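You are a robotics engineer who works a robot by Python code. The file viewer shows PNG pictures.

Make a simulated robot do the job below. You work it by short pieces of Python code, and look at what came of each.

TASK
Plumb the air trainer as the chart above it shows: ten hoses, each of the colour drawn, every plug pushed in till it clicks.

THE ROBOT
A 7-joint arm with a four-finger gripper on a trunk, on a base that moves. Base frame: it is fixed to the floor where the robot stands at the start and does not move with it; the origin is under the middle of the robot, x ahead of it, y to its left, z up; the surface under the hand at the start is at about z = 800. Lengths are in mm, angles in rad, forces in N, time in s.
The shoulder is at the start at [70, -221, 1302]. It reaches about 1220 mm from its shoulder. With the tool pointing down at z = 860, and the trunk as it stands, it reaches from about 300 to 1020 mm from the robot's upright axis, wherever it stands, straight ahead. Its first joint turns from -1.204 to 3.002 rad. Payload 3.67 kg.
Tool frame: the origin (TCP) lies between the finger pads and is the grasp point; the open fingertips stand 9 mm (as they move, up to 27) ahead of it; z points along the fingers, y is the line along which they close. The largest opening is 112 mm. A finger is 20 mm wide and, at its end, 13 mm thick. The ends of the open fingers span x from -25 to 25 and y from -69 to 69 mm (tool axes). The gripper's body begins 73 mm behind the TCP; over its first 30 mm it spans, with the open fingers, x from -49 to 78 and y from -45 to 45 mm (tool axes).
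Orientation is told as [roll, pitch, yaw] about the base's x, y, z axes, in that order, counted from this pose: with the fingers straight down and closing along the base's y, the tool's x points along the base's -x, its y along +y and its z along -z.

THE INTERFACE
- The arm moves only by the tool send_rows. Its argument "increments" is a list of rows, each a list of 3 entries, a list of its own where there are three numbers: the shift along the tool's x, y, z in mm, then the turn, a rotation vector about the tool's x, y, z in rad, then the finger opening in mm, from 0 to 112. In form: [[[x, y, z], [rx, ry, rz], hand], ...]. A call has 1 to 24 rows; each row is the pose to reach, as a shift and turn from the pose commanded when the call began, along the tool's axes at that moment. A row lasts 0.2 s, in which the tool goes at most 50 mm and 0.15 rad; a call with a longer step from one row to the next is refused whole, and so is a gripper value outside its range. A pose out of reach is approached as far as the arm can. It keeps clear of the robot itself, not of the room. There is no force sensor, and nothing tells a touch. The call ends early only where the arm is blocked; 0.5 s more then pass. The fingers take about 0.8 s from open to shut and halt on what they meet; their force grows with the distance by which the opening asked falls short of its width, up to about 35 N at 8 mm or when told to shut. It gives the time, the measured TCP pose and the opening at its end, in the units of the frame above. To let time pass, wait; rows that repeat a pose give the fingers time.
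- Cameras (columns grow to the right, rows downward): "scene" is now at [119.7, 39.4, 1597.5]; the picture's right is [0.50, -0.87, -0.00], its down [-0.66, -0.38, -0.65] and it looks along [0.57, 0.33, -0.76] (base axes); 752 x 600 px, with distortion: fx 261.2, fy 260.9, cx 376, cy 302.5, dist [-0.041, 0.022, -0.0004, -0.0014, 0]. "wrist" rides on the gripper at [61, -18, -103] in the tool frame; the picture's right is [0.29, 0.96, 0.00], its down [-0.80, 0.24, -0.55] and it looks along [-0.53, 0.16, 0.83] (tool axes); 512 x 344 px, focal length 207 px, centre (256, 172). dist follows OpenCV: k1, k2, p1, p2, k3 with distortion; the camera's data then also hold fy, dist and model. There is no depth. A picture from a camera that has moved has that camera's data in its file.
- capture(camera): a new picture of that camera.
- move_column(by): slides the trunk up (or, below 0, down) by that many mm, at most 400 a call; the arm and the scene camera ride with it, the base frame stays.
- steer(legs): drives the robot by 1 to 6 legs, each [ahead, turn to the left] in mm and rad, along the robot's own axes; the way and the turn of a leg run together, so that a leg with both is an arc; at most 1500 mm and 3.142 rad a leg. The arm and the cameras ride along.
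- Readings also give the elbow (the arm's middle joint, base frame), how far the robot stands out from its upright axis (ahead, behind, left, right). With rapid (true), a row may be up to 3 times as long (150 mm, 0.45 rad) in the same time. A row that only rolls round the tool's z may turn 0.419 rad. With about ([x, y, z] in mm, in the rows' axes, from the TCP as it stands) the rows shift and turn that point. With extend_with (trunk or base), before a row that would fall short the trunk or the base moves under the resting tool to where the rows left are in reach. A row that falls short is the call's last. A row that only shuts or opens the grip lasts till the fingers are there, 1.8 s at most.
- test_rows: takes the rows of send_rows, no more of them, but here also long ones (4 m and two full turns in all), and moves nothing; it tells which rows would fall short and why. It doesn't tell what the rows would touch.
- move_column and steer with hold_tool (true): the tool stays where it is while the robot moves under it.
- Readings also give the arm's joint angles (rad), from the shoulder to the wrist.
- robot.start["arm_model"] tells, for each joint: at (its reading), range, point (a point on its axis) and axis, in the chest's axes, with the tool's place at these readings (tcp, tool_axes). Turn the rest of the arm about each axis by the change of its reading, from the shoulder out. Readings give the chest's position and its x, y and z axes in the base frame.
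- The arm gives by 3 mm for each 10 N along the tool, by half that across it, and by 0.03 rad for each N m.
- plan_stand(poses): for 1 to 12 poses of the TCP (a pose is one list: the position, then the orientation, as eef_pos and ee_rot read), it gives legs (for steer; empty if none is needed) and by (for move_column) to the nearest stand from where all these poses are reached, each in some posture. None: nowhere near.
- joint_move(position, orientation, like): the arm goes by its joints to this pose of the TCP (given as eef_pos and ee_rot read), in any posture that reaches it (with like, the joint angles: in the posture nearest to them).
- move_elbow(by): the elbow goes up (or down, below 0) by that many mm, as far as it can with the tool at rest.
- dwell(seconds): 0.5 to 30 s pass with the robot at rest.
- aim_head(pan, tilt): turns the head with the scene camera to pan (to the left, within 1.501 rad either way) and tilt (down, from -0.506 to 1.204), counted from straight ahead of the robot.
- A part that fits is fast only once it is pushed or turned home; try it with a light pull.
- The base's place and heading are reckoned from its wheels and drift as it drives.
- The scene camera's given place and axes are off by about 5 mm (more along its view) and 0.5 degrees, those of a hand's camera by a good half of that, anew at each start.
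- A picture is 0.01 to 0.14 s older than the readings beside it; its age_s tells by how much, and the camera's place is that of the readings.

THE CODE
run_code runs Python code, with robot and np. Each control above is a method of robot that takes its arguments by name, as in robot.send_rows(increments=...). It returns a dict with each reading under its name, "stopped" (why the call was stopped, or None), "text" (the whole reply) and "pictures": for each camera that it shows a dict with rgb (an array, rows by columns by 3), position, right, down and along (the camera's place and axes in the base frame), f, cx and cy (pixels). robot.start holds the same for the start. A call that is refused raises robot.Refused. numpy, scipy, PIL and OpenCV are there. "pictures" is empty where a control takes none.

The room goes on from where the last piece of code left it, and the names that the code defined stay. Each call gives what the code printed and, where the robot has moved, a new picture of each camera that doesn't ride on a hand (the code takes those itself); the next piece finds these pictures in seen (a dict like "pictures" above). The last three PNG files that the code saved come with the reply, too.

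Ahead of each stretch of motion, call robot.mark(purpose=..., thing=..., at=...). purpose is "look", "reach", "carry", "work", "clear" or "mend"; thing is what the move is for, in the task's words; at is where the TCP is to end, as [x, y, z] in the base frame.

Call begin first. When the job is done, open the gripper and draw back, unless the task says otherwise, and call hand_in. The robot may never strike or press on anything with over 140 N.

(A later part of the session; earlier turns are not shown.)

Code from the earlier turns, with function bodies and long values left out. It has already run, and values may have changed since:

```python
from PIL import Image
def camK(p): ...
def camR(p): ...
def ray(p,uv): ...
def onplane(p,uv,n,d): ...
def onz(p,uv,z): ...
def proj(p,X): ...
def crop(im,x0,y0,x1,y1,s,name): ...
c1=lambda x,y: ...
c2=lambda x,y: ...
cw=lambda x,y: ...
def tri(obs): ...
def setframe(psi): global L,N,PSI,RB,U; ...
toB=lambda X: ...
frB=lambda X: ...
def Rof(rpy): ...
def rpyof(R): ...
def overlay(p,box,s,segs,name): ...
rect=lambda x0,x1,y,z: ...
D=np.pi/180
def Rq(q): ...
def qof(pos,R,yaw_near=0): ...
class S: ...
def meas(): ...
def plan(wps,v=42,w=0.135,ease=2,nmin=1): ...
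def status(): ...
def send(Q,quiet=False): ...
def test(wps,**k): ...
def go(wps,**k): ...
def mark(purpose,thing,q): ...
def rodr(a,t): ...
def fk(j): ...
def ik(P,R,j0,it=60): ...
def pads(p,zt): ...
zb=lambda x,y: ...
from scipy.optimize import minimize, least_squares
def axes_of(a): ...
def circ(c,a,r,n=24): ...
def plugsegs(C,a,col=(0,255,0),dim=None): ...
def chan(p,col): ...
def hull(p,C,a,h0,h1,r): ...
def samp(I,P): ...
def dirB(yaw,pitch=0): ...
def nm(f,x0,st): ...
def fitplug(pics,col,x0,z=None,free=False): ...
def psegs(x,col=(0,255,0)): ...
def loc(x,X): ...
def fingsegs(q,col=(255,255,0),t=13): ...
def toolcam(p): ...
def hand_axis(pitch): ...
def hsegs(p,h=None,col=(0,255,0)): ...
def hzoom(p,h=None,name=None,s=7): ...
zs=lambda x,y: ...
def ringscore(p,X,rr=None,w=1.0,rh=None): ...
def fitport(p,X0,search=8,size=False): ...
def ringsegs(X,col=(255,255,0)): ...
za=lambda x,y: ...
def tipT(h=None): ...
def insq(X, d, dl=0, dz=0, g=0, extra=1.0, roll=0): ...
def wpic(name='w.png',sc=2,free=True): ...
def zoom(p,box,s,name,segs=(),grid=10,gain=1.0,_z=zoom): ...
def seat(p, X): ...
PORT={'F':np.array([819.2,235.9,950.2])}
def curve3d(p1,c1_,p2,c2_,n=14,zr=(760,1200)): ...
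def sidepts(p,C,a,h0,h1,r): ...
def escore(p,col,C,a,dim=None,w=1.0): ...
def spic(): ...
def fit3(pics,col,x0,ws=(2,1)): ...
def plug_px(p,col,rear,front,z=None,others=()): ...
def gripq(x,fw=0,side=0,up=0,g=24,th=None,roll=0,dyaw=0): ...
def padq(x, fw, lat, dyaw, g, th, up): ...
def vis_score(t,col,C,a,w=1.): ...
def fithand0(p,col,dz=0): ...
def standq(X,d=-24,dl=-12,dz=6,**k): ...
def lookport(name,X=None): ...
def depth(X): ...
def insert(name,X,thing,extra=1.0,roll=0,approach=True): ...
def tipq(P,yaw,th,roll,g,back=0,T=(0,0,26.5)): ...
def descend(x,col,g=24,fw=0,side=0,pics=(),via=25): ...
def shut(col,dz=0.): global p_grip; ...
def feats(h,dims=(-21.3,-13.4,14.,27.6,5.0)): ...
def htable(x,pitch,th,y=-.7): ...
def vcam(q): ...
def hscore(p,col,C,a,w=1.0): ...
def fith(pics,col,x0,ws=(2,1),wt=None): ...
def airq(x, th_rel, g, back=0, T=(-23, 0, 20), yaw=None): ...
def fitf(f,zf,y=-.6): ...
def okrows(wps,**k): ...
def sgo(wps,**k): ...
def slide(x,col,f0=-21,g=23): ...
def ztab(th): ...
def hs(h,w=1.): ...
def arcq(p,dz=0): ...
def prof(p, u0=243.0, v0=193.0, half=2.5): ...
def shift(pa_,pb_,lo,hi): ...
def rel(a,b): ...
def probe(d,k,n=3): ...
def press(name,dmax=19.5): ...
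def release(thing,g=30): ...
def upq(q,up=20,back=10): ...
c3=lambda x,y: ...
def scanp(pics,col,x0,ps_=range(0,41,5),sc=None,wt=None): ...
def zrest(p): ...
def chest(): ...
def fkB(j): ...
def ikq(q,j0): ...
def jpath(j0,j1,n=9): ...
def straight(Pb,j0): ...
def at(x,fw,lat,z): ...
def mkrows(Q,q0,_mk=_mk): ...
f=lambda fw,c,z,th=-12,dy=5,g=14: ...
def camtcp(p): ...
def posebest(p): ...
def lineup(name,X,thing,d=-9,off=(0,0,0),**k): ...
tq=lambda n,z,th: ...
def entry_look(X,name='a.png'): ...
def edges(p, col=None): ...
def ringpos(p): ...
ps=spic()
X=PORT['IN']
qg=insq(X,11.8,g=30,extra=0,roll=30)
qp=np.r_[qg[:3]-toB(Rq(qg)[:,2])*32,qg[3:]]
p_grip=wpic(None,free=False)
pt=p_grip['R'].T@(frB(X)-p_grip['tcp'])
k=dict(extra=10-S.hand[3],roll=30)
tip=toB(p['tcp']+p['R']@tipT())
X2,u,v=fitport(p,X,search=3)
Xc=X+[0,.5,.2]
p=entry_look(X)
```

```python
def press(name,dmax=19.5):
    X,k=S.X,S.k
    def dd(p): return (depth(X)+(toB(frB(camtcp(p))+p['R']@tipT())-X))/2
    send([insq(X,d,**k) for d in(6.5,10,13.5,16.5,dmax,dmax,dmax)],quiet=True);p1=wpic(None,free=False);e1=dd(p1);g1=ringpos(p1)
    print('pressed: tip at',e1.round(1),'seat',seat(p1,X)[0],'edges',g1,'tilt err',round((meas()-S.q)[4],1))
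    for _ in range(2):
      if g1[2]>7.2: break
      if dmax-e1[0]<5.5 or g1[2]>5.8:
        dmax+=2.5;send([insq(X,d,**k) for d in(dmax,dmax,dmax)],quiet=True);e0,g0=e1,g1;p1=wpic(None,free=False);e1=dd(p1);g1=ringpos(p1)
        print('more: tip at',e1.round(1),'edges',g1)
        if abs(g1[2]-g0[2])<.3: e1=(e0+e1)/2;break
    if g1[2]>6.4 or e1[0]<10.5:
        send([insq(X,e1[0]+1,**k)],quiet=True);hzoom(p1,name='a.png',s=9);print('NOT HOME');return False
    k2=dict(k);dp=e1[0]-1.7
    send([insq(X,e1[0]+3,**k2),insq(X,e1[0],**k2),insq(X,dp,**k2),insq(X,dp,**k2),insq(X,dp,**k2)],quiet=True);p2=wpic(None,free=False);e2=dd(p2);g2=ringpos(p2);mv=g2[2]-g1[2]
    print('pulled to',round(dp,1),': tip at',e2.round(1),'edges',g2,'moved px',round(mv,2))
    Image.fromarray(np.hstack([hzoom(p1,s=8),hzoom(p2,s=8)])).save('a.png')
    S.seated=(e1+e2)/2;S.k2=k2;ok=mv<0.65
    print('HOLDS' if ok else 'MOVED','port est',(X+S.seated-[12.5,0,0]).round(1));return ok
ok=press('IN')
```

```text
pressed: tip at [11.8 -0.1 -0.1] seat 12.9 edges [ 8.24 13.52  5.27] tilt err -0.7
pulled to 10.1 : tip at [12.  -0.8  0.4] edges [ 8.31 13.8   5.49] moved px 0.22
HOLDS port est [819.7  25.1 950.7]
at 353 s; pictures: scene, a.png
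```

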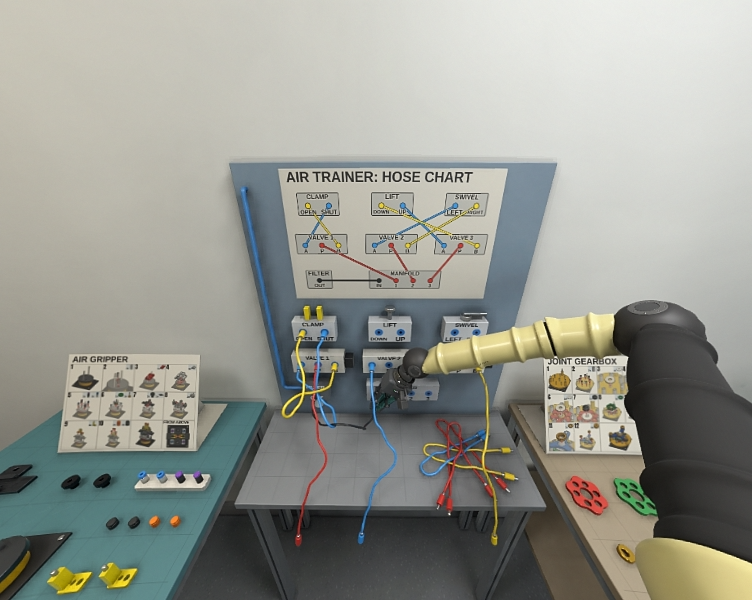

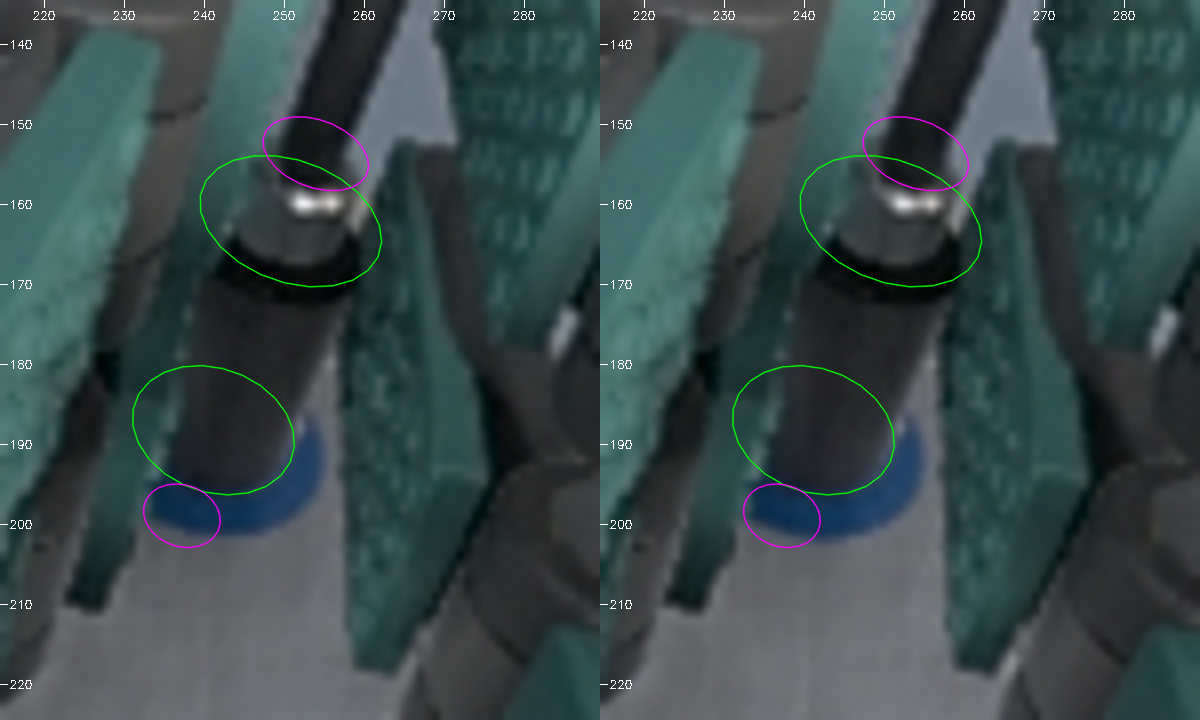

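```python
q=release('black hose plug')
r_=toB(onz(ps,(297.6,540.5),725));print(r_.round(1))
L=r_[1]
W=[upq(q,up=35),(715,-60,1045,-10,10,20,30),(590,-70,1060,-55,0,5,32),(490,60,1000,-120,-12,0,34),(455,L-25,900,-170,-25,0,34),(462,L,846,-180,-32,0,34)]
test(W,v=46)
test(W+[(482,L,769,-180,-54,0,34),(509,L,748,-180,-54,0,34)],v=46)
```

```text
[499.2 237.6 725. ]
28 rows; every row is in reach
32 rows; every row is in reach
at 354 s; pictures: scene
```

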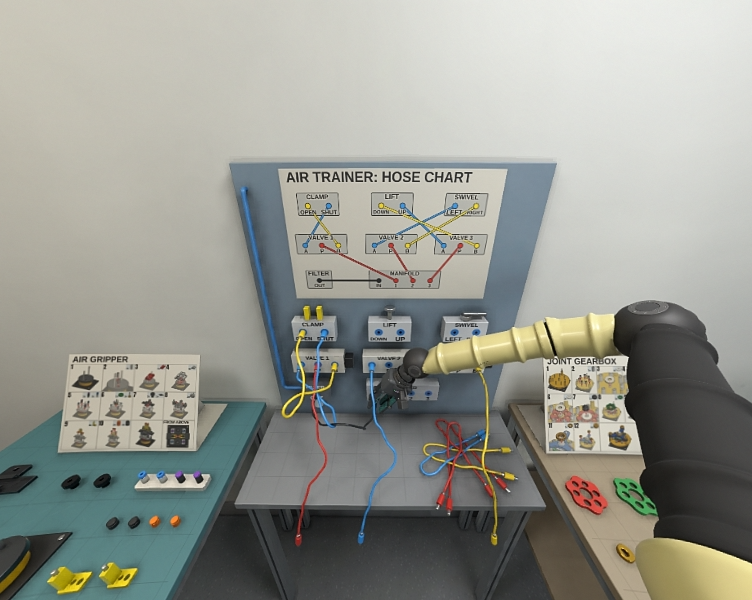

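```python
mark('reach','red hose, hanging plug',(505,L,748))
go(W,v=46)
p1=wpic('w.png');ps=spic()
```

```text
t 360.2 meas [ 461.   237.4  844.6 -179.9  -32.     0. ] err [-1.  -0.3 -1.4  0.1  0.   0. ] gap 33.8 J [1.5  0.1  1.02 2.12 0.82 1.57 2.46] elb [ 630.  -89. 1246.]
at 360 s; pictures: scene, w.png
```

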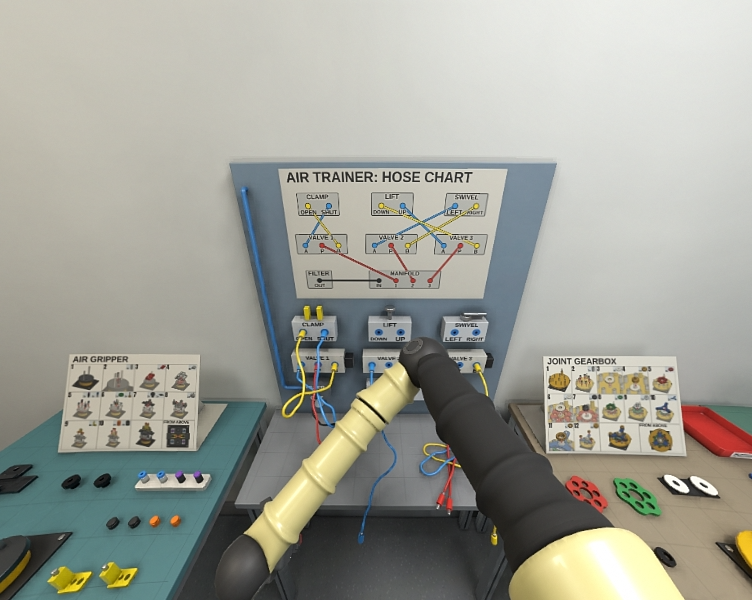

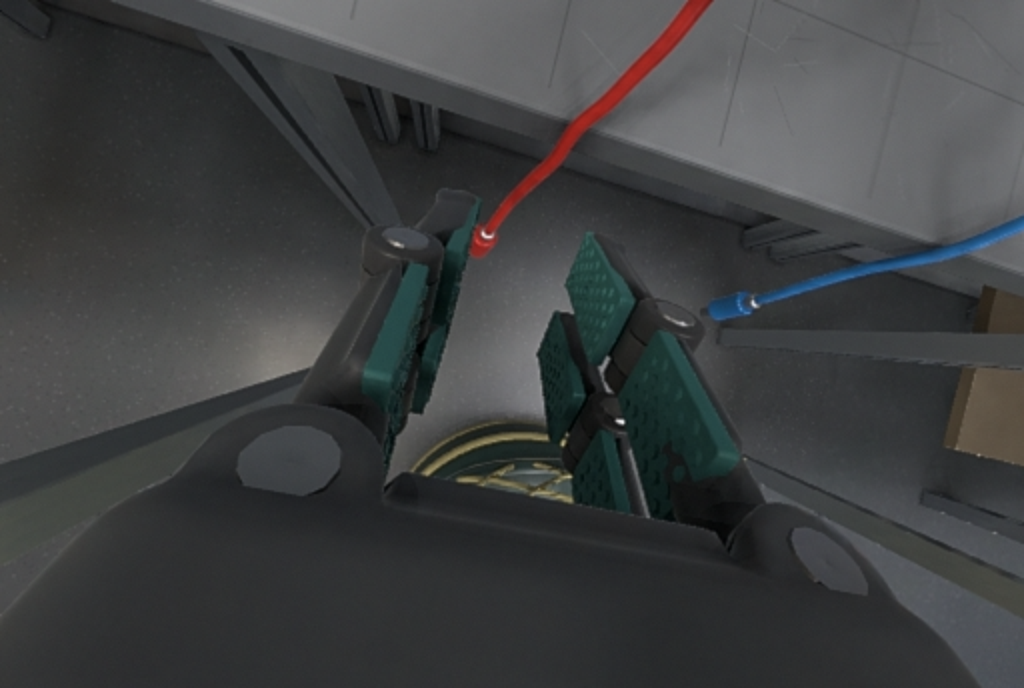

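```python
print(S.r['chest position'],ps['position'])
zoom(p1,(225,95,275,145),14,'a.png',gain=1.6)
ps0=dict(ps);ps0['position']=ps['position']+[0,0,1302.1-S.r['chest position'][2]]
for uw,us in((cw(487,235),(297.8,535.7)),(cw(480,246),(297.6,541))):
    X_,e=tri([(p1,np.array(uw)),(ps0,np.array(us))]);print(toB(X_).round(1),e)
cr=[cw(*u) for u in[(700,5),(660,52),(615,95),(580,123),(552,162),(518,195),(492,228)]]
cs=[(308,490),(303,505),(301.5,513),(299,522),(298,532),(297.8,535.5)]
print(curve3d(p1,cr,ps0,cs,n=8,zr=(690,900)).round(1))
```

```text
[0.6, -0.1, 1299.8] [ 136.532   57.882 1632.1  ]
[518.8 246.1 703.2] [array([ 0.1, -0.1]), array([-0. ,  0.1])]
[515.  248.2 682.4] [array([-0.,  0.]), array([ 0., -0.])]
[[562.1 209.9 854.5   0.4]
 [556.2 212.8 847.5   0. ]
 [550.9 216.5 838.5   0.1]
 [547.7 221.1 824.5   0. ]
 [546.1 226.2 803.5   0. ]
 [537.5 229.9 785.5   0. ]
 [530.  237.7 759.    0. ]
 [520.8 244.7 715.    0. ]]
at 360 s; pictures: a.png
```

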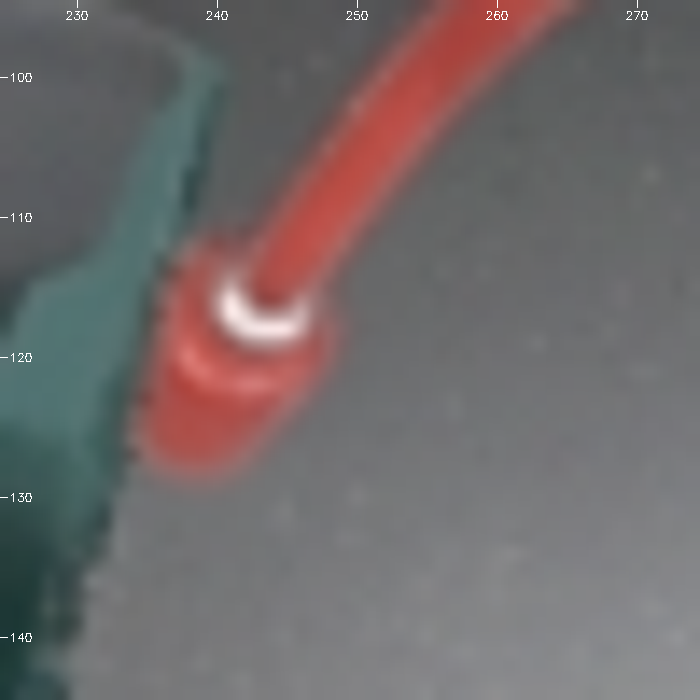

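```python
x=np.array([515,248,684,-205,-78.])
x=fith([p1],'r',x,ws=(1,))if False else x
qa=airq(x,15,36,back=36,T=(-23.5,0,21),yaw=-180);print(qa.round(1),airq(x,15,30,T=(-23.5,0,21),yaw=-180).round(1))
assert -70<qa[4]<-50
mark('reach','red hose, hanging plug',airq(x,15,30,T=(-23.5,0,21),yaw=-180))
sgo([(455,243,785,-180,-50,0,36),qa],v=35)
p2=wpic('w.png')
zoom(p2,(210,100,300,220),8,'a.png',psegs(x),gain=1.6);
```

```text
[ 474.   244.7  729.9 -181.   -64.1   -4.9   36. ] [ 506.4  245.5  714.2 -181.   -64.1   -4.9   30. ]
t 362.0 meas [ 473.5  244.   730.5 -180.7  -64.1   -4.8] err [-0.4 -0.8  0.6  0.3 -0.1  0.1] gap 36.0 J [ 1.3  -0.14  0.7   1.85  0.41  1.9   2.76] elb [ 569.   22. 1140.]
at 362 s; pictures: scene, w.png, a.png
```

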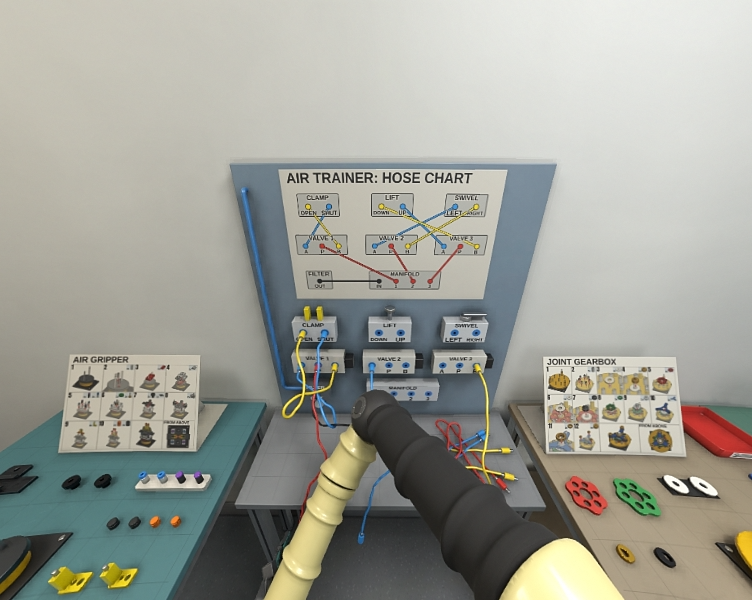

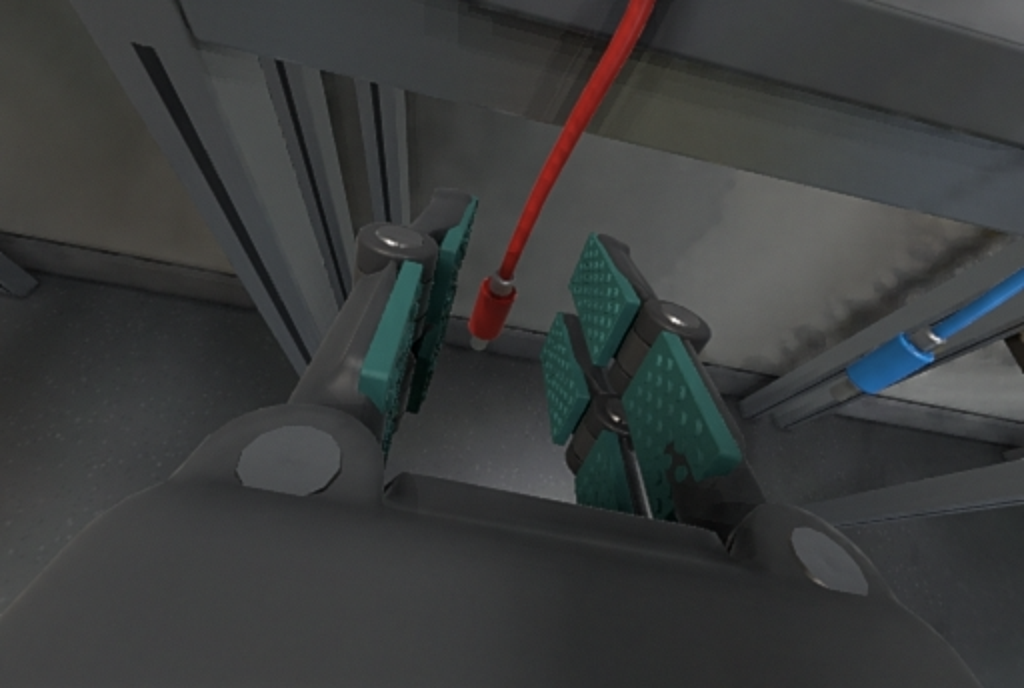

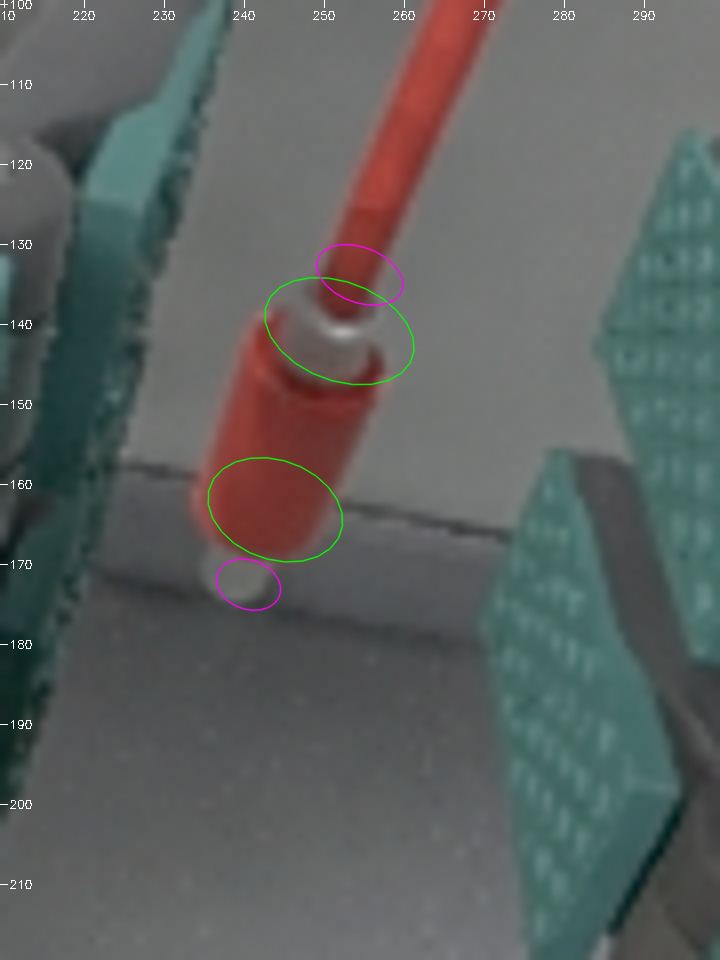

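```python
xa=fith([p1,p2],'r',x+[0,3,0,0,0],wt=[.6,1])
# ferrule and body-centre points from both views
F,e=tri([(p1,np.array([243.6,116.0])),(p2,np.array([252.2,138.0]))]);print('ferrule rear',toB(F).round(1),e)
print('fit says',toB(frB(xa[:3])-21.3*dirB(xa[3],xa[4])).round(1))
Image.fromarray(np.hstack([zoom(p1,(225,95,275,145),12,None,psegs(xa),gain=1.6),zoom(p2,(222,128,272,178),12,None,psegs(xa),gain=1.8)])).save('a.png')
```

```text
plugh [ 519.3  249.3  675.4 -226.4  -82.2] 29.5
ferrule rear [522.1 246.4 695.8] [array([-0.4, -0.1]), array([0.6, 0.1])]
fit says [521.3 247.2 696.5]
at 362 s; pictures: a.png
```

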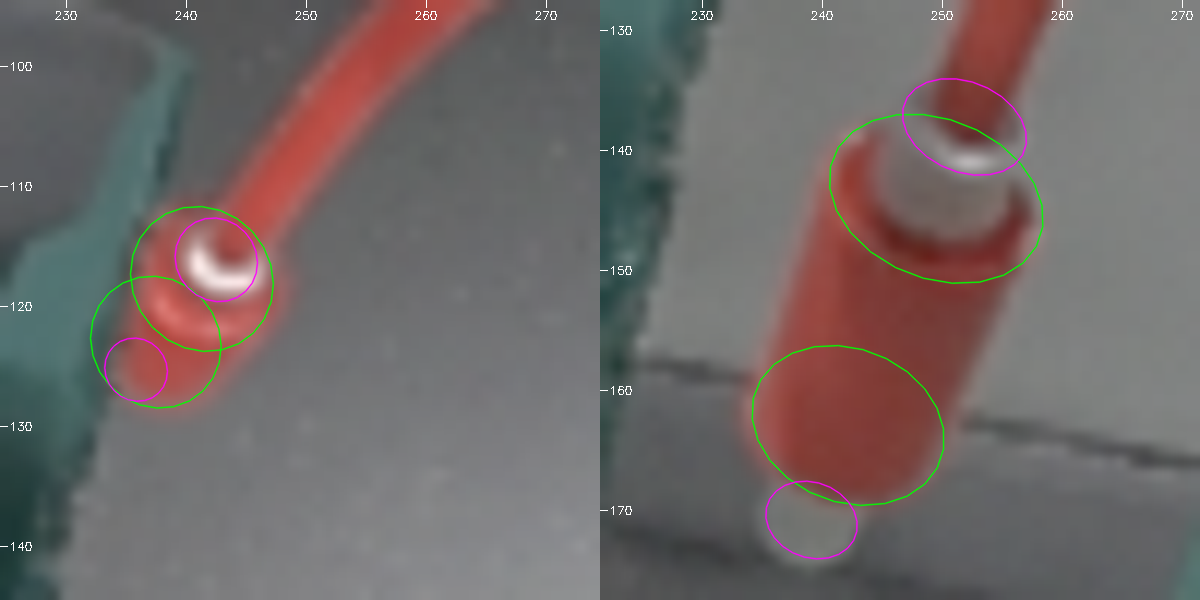

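```python
ct=p2['R'].T@(frB(xa[:3])-p2['tcp']);print('tri in tool',ct.round(1))
for z in(54,58,62,66):
    h=fitf([139.7,147.0,150.5,169.6,174.7],lambda x,p_:z,y=ct[1]*1.0)
    C=p2['tcp']+p2['R']@h[:3];a=toB(p2['R']@hand_axis(h[3]));print('   ',toB(C).round(1),'pitch',round(np.arcsin(a[2])/D,1),'ferrule px in p1',proj(p1,C-21.3*(p2['R']@hand_axis(h[3]))).round(1),'front',proj(p1,C+14*(p2['R']@hand_axis(h[3]))).round(1))
```

```text
tri in tool [-29.9  -0.8  64.9]
hand [-22.7  -0.8  54.   19.4] [ 0.2 -0.4  0.1  0.1 -0. ] tip [-49.1  -0.8  63.3]
    [512.7 248.4 686.5] pitch -81.9 ferrule px in p1 [242.5 119.3] front [237.5 126.5]
hand [-25.1  -0.8  58.   18.2] [ 0.3 -0.4 -0.   0.   0. ] tip [-51.7  -0.8  66.7]
    [515.2 248.7 682.6] pitch -80.9 ferrule px in p1 [242.6 117.5] front [237.6 125.4]
hand [-27.6  -0.8  62.   17. ] [ 0.4 -0.4 -0.1 -0.1  0.1] tip [-54.3  -0.8  70.2]
    [517.7 249.  678.7] pitch -79.9 ferrule px in p1 [242.7 115.9] front [237.6 124.3]
hand [-30.   -0.8  66.   15.8] [ 0.5 -0.3 -0.2 -0.2  0.2] tip [-56.9  -0.8  73.6]
    [520.3 249.3 674.8] pitch -78.8 ferrule px in p1 [242.7 114.2] front [237.6 123.2]
at 362 s; pictures: none, as the robot has not moved
```

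```python
x=np.array([517.7,248.7,678.7,-208,-79.])
qg=airq(x,15,30,T=(-23,-.3,21),yaw=-180);print(qg.round(1))
sgo([airq(x,15,34,back=18,T=(-23,-.3,21),yaw=-180),qg],v=20,ease=1)
p3=wpic('w.png',free=False);print((p3['R'].T@(frB(x[:3])-p3['tcp'])).round(1))
zoom(p3,(220,140,280,215),11,'a.png',psegs(x),gain=1.8);
```

```text
[ 508.2  245.9  708.2 -180.9  -65.2   -5.1   30. ]
t 363.2 meas [ 508.2  245.7  707.4 -180.7  -64.9   -4.8] err [-0.1 -0.2 -0.8  0.1  0.3  0.3] gap 29.4 J [ 1.29 -0.13  0.67  1.77  0.38  1.84  2.75] elb [ 570.   13. 1136.] 
[-22.4  -1.   21.2]
at 363 s; pictures: scene, w.png, a.png
```

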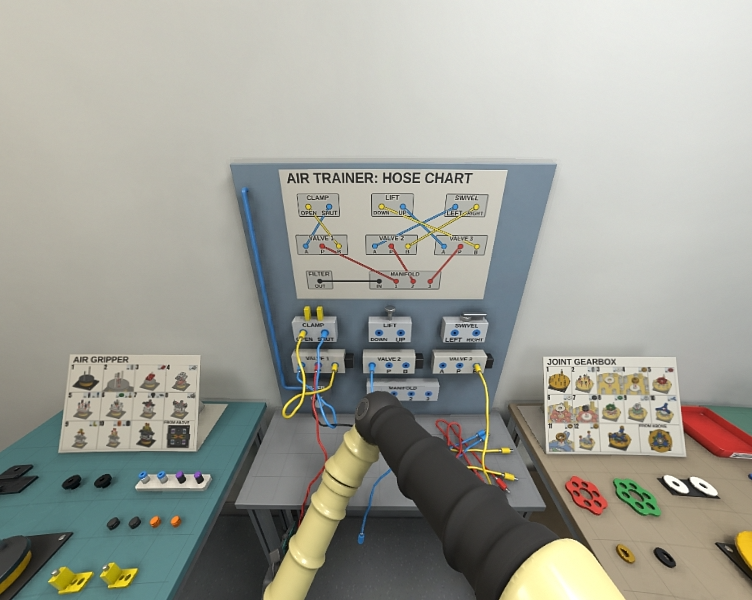

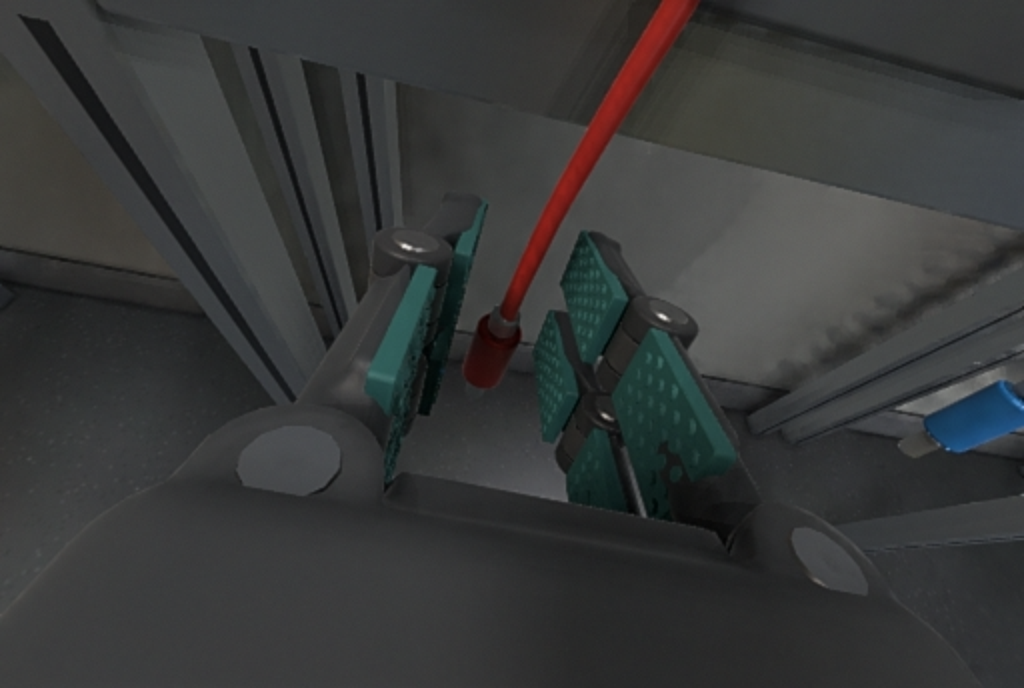

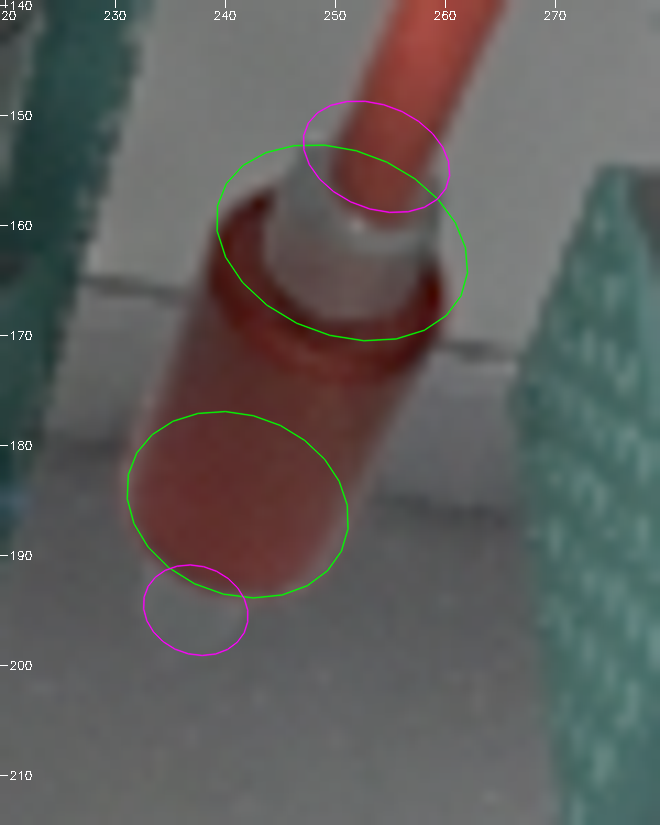

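```python
def jointfit(obs,h0,y=-.8):
    # obs: (picture, five edge rows); the plug's pose is told in the last picture's tool frame
    pl=obs[-1][0];off=np.array([.2,.4,-.7,.2,-.1])
    def res(v):
        C=pl['tcp']+pl['R']@np.array([v[0],y,v[1]]);a=pl['R']@hand_axis(v[2]);out=[]
        for p,f in obs:
            c=p['R'].T@(C-p['tcp']);b=p['R'].T@a;f=np.array(f,float);out+=list((feats(np.r_[c,np.arctan2(b[2],-b[0])/D])-off-f)[~np.isnan(f)])
        return out
    r=least_squares(res,h0);print('joint',r.x.round(1),np.round(r.fun,1));return r.x
v=jointfit([(p2,[139.7,147.0,150.5,169.6,174.7]),(p3,[160,168.8,174.2,194.5,np.nan])],[-23,21,15])
if 15<v[1]<24.5:
    send([np.r_[S.q,0]]);p_grip=wpic(None,free=False);S.col='r'
    zoom(p_grip,(220,140,280,215),11,'a.png',gain=2.2)
```

```text
joint [-17.1  13.1  18.7] [ 0.2 -0.5  0.   0.1 -0.1  0.8 -0.3 -0.6  0.4]
at 363 s; pictures: none, as the robot has not moved
```

```python
def cfeat(p,C,a,dims=(-21.3,-13.4,14.,27.6,5.0)):
    return np.array([proj(p,circ(C+a*hh,a,r,72))[:,1].max() for hh,r in((dims[0],dims[4]),(dims[1],dims[4]),(dims[1],8),(dims[2],8),(dims[3],3.8))])
def jointfit(obs,h0,y=-.8):
    pl=obs[-1][0];off=np.array([.2,.4,-.7,.2,-.1])
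    def res(v):
        C=pl['tcp']+pl['R']@np.array([v[0],y,v[1]]);a=pl['R']@hand_axis(v[2]);out=[]
        for p,f in obs: f=np.array(f,float);out+=list((cfeat(p,C,a)-off-f)[~np.isnan(f)])
        return out
    r=least_squares(res,h0);print('joint',r.x.round(1),np.round(r.fun,1));return r.x
nn=np.nan
v=jointfit([(p1,[119.3,nn,123.5,128.8,nn]),(p2,[139.7,147.0,150.5,169.6,174.7]),(p3,[160,168.8,174.2,194.5,nn])],[-23,21,15])
v=jointfit([(p1,[119.3,nn,123.5,128.8,nn]),(p3,[160,168.8,174.2,194.5,nn])],[-23,21,15])
for p in(p1,p2,p3): print((camtcp(p)-p['cmd'][:3]).round(1),(p['m']-p['cmd']).round(1))
```

```text
joint [-23.7  22.6  16.1] [ 0.   0.9  0.6  1.2  0.3  0.5  0.3  0.5  0.4 -0.9 -1.7 -0.8]
joint [-25.9  24.5  15. ] [-0.5  0.5  0.4  1.2 -0.2 -1.1 -0.1]
[-1.4  0.5  1. ] [-1.  -0.3 -1.4  0.1  0.   0. ]
[ 0.7 -0.4  1.3] [-0.4 -0.8  0.6  0.3 -0.1  0.1]
[-0.7 -1.1  0. ] [-0.1 -0.2 -0.8  0.1  0.3  0.3]
at 363 s; pictures: none, as the robot has not moved
```

```python
send([np.r_[S.q,0]]);p_grip=wpic(None,free=False);S.col='r'
zoom(p_grip,(220,140,280,215),11,'a.png',gain=2.2);
```

```text
t 364.0 meas [ 508.3  245.6  707.3 -180.7  -64.9   -4.8] err [ 0.1 -0.4 -0.9  0.1  0.3  0.3] gap 15.6 J [ 1.29 -0.13  0.67  1.77  0.38  1.83  2.75] elb [ 570.   13. 1136.]
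at 364 s; pictures: scene, a.png
```

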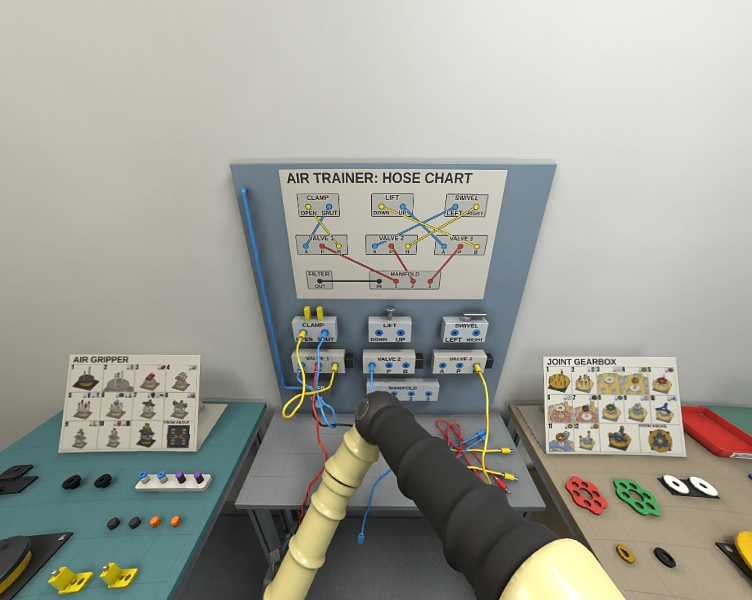

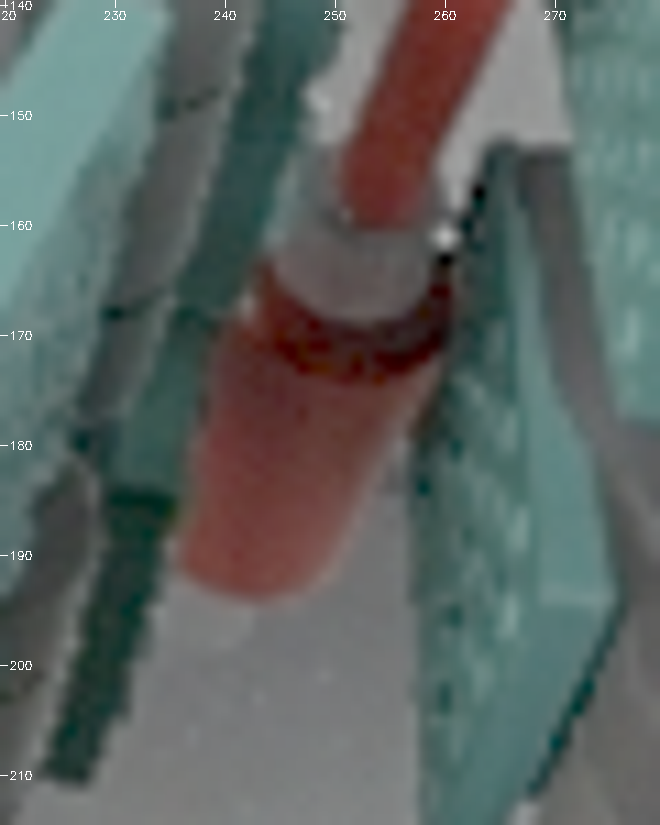

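```python
fitf([160.3,168.9,174.2,194.2,198.8],lambda x,p_:21.5)
X=PORT['M1'];qs=standq(X,dl=-10,dz=4,extra=.5);print(qs.round(1))
W=[(492,245,745,-180,-62,-4,0),(485,235,810,-176,-47,-2,0),(490,185,915,-150,-22,0,0),(510,70,1015,-100,0,0,0),(560,-65,1045,-55,12,0,0),(650,-80,1015,-14,qs[4],0,0),qs]
mark('carry','red hose plug to manifold 1',qs)
sgo(W,v=44)
p,X2,X3=lookport('M1')
```

```text
hand [-23.4  -0.6  21.5  16.7] [ 0.9 -0.2 -0.9  0.1  0.1] tip [-50.2  -0.6  29.5]
[740.3 -44.4 967.8   0.3  17.2   0.    0. ]
t 371.3 meas [738.1 -43.8 967.1   0.4  17.1  -0.3] err [-2.2  0.6 -0.7  0.1 -0.  -0.3] gap 15.6 J [ 2.14  0.63  0.56  2.05  1.34  0.8  -1.49] elb [ 568. -381. 1503.] 
M1 prior [821.  -34.7 950.4] on face [821.  -34.6 950.9] on row [821.8 -34.5 950.4] score 79
hand shift [-0.5 -0.   3. ] 25
at 372 s; pictures: scene, w.png, a.png
```

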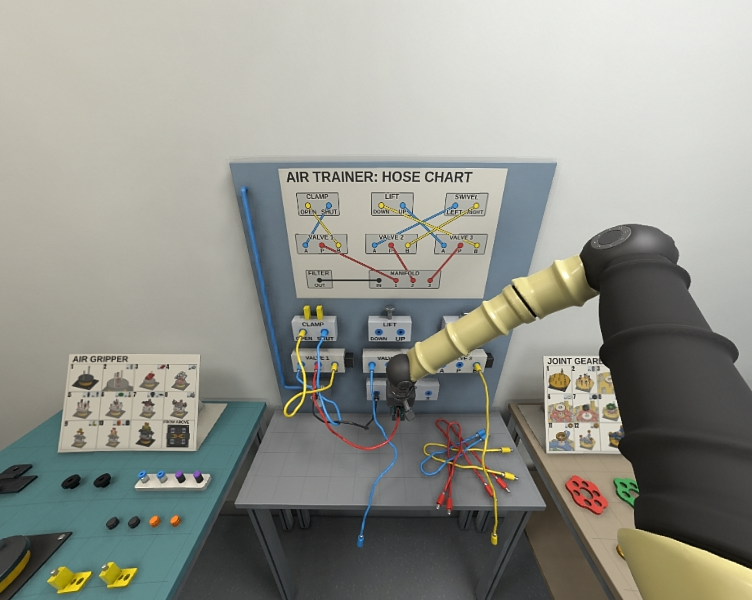

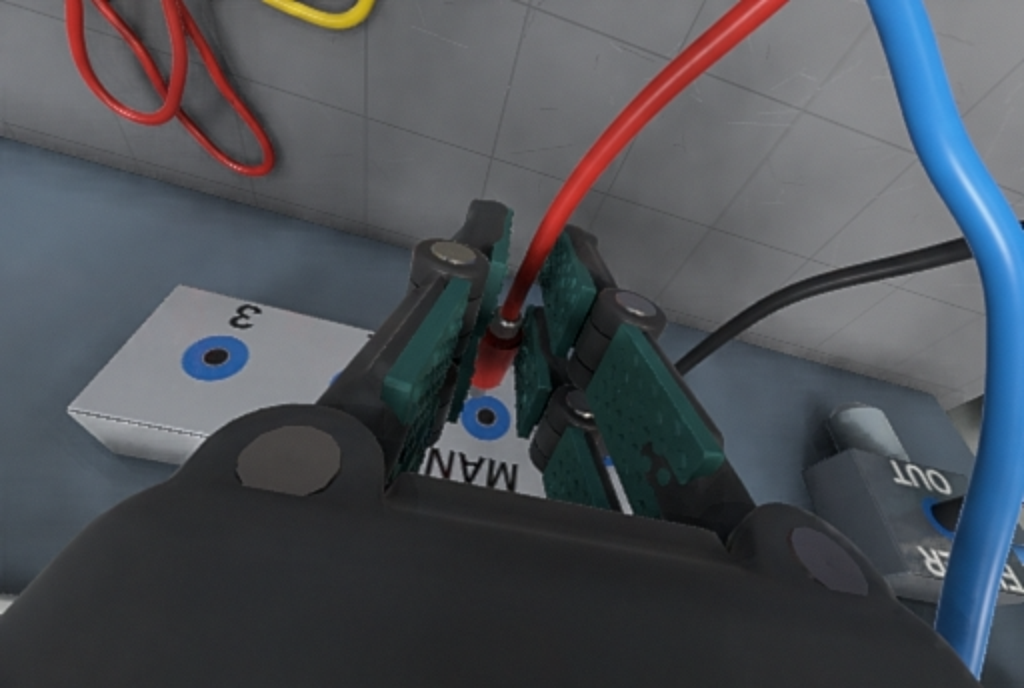

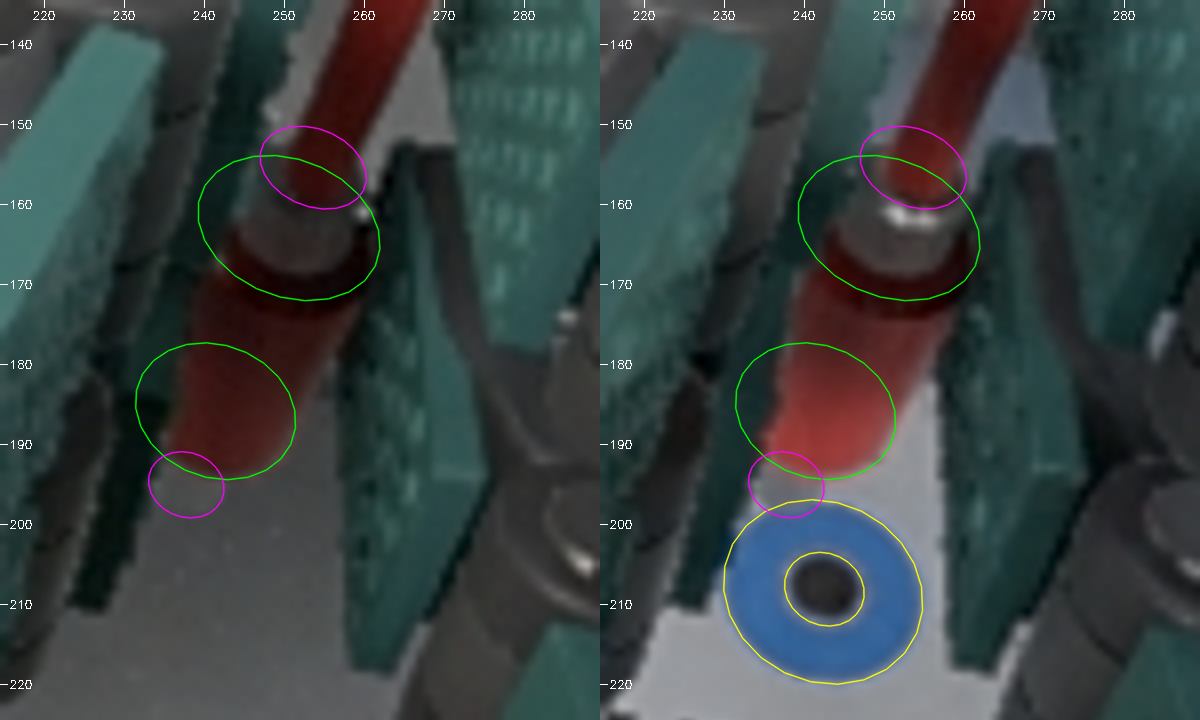

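```python
def enter(name,X,thing,extra=1.0,roll=0,d1=3.,ray=1.2):
    k=dict(extra=extra,roll=roll);S.X=X;S.k=k
    mark('work',thing,insq(X,12.5,**k))
    up=lambda a:dict(dz=a*np.cos(roll*D),dl=-a*np.sin(roll*D))
    q0=np.r_[S.q,0];q1=insq(X,-7,**up(ray*2),**k)
    send([q0+(q1-q0)*f for f in(.3,.75)]+[q1,insq(X,-3.5,**up(ray*1.4),**k),insq(X,-1,**up(ray*.6),**k),insq(X,1,**k),insq(X,d1,**k),insq(X,d1,**k)],quiet=True)
    return entry_look(X)
p=enter('M1',np.array([821.2,-34.6,950.7]),'red hose plug into manifold 1',extra=.5)
ps=spic();zoom(ps,(290,380,430,550),6,'s.png',gain=1.2);
```

```text
ring on axis at depth 4.1 miss px [1.  0.4] score 26 seat (np.float64(2.8), np.float64(38.9)) arm depth [ 2.6  0.2 -0.5] cam [ 0.7 -0.5  0.9] tilt err 0.03
at 374 s; pictures: scene, a.png, s.png
```

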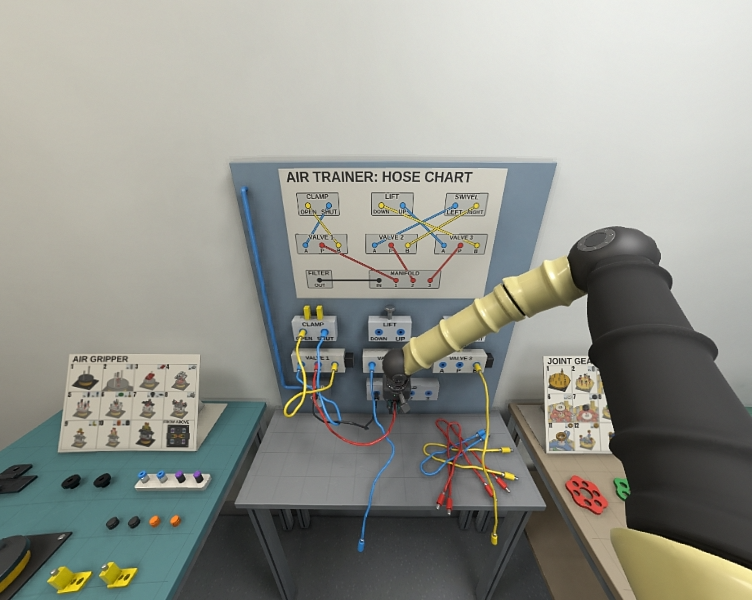

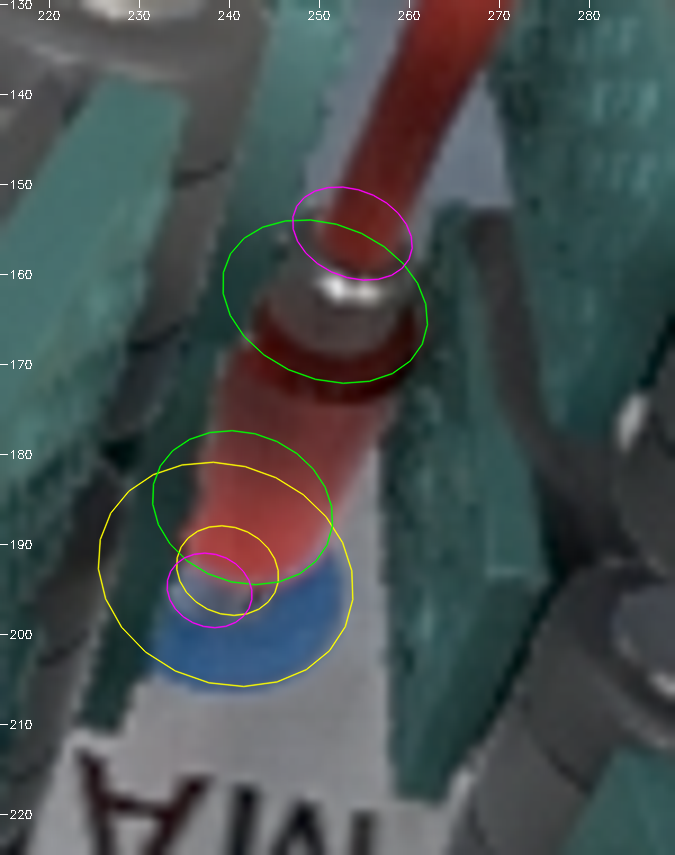

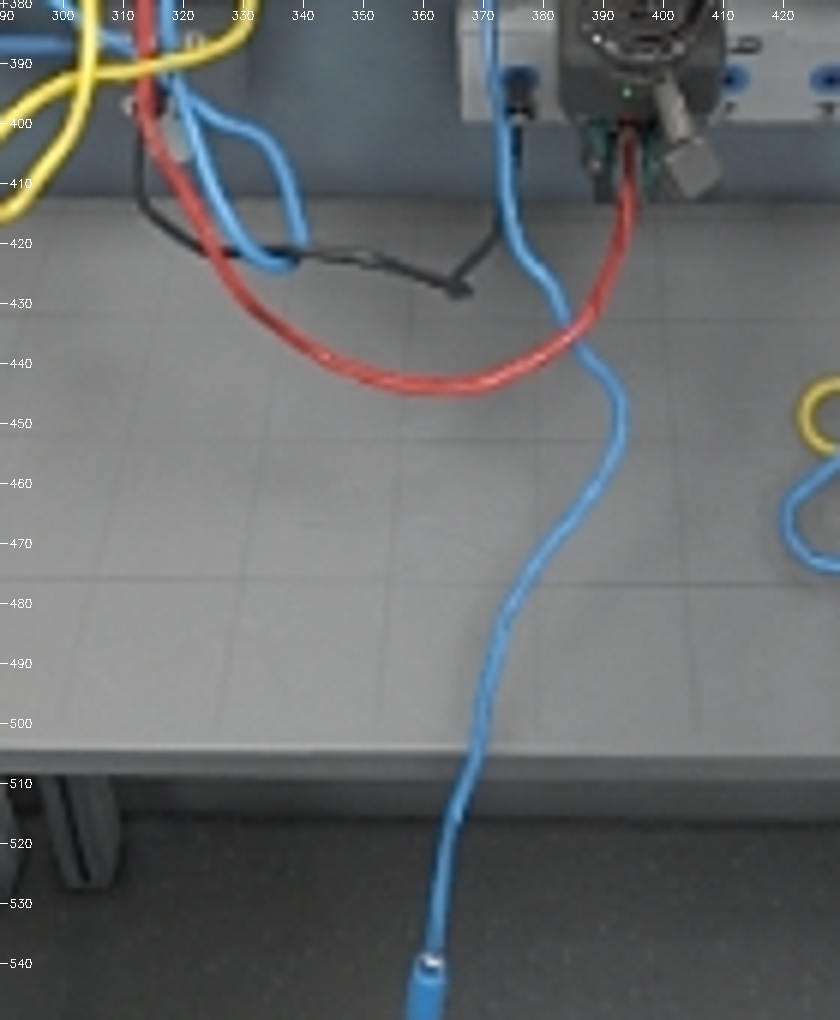

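```python
ok=press('M1')
```

```text
pressed: tip at [14.4  0.4 -2.1] seat 13.0 edges [ 8.63 13.88  5.25] tilt err -0.3
more: tip at [16.   0.8 -1.3] edges [ 8.66 13.18  4.53]
pulled to 14.3 : tip at [15.8  0.4 -1. ] edges [ 8.67 13.38  4.72] moved px 0.19
HOLDS port est [824.6 -34.  949.5]
at 377 s; pictures: scene, a.png
```

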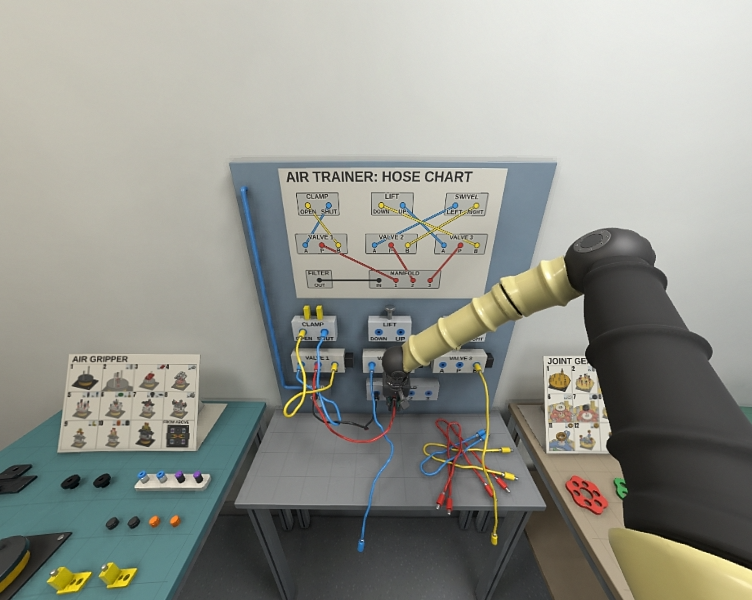

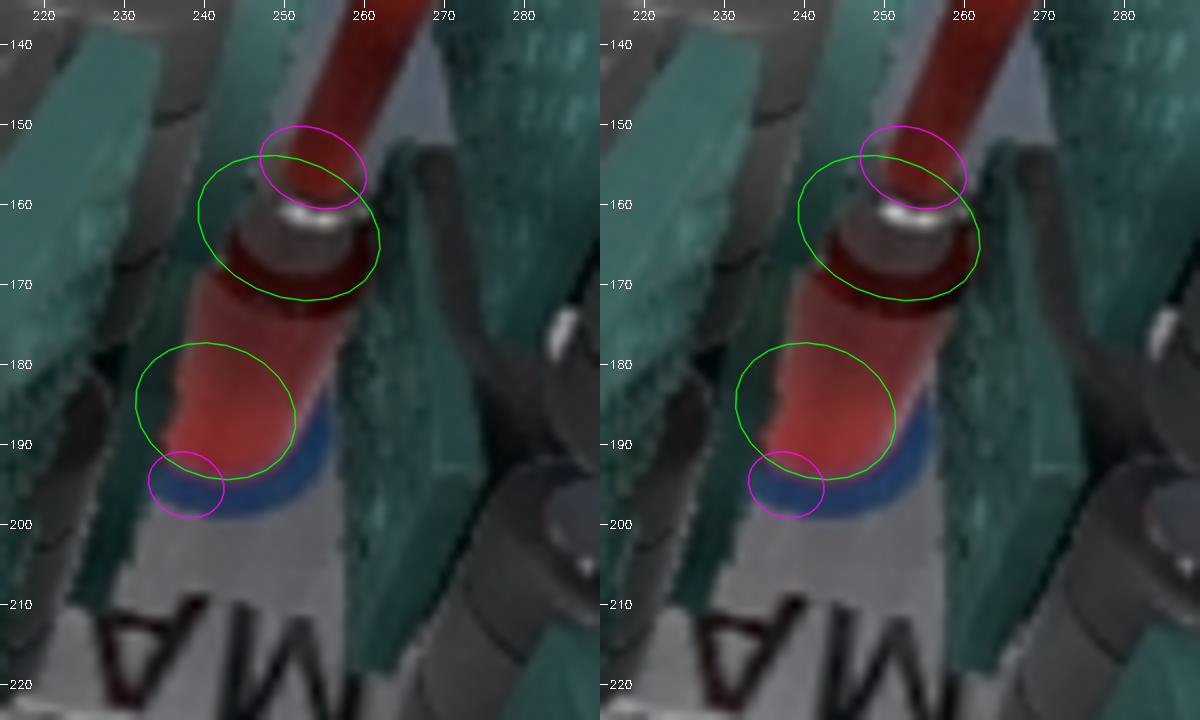

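```python
X,k=S.X,S.k
send([insq(X,d,**k) for d in(17,21,24.5,24.5,24.5)],quiet=True);p=wpic(None,free=False);print(ringpos(p),depth(X).round(1),(camtcp(p)-S.q[:3]).round(1),(meas()-S.q).round(1),seat(p,X))
send([insq(X,d,**k) for d in(20,16,16)],quiet=True);p=wpic(None,free=False);print(ringpos(p),depth(X).round(1),seat(p,X))
for i,p in enumerate(S.pics):
    if p['cmd'][0]>768 and abs(p['cmd'][3])<2 and p['gap']<20: print(i,p['cmd'].round(1),'lag',round((p['m']-p['cmd'])[0],1),round((camtcp(p)-p['cmd'][:3])[0],1),'tilt',round((p['m']-p['cmd'])[4],1))
```

```text
[ 8.59 13.13  4.53] [16.7  0.8 -2. ] [-9.8  0.3 -1.1] [-7.6  0.6 -1.3  0.3 -0.7 -0.3] (np.float64(13.8), np.float64(26.3))
[ 8.65 13.24  4.58] [16.7  0.6 -2. ] (np.float64(13.8), np.float64(28.2))
Traceback (most recent call last):
  File "code179", line 6, in <module>
    if p['cmd'][0]>768 and abs(p['cmd'][3])<2 and p['gap']<20: print(i,p['cmd'].round(1),'lag',round((p['m']-p['cmd'])[0],1),round((camtcp(p)-p['cmd'][:3])[0],1),'tilt',round((p['m']-p['cmd'])[4],1))
       ~^^^^^^^
KeyError: 'cmd'
at 379 s; pictures: scene
```

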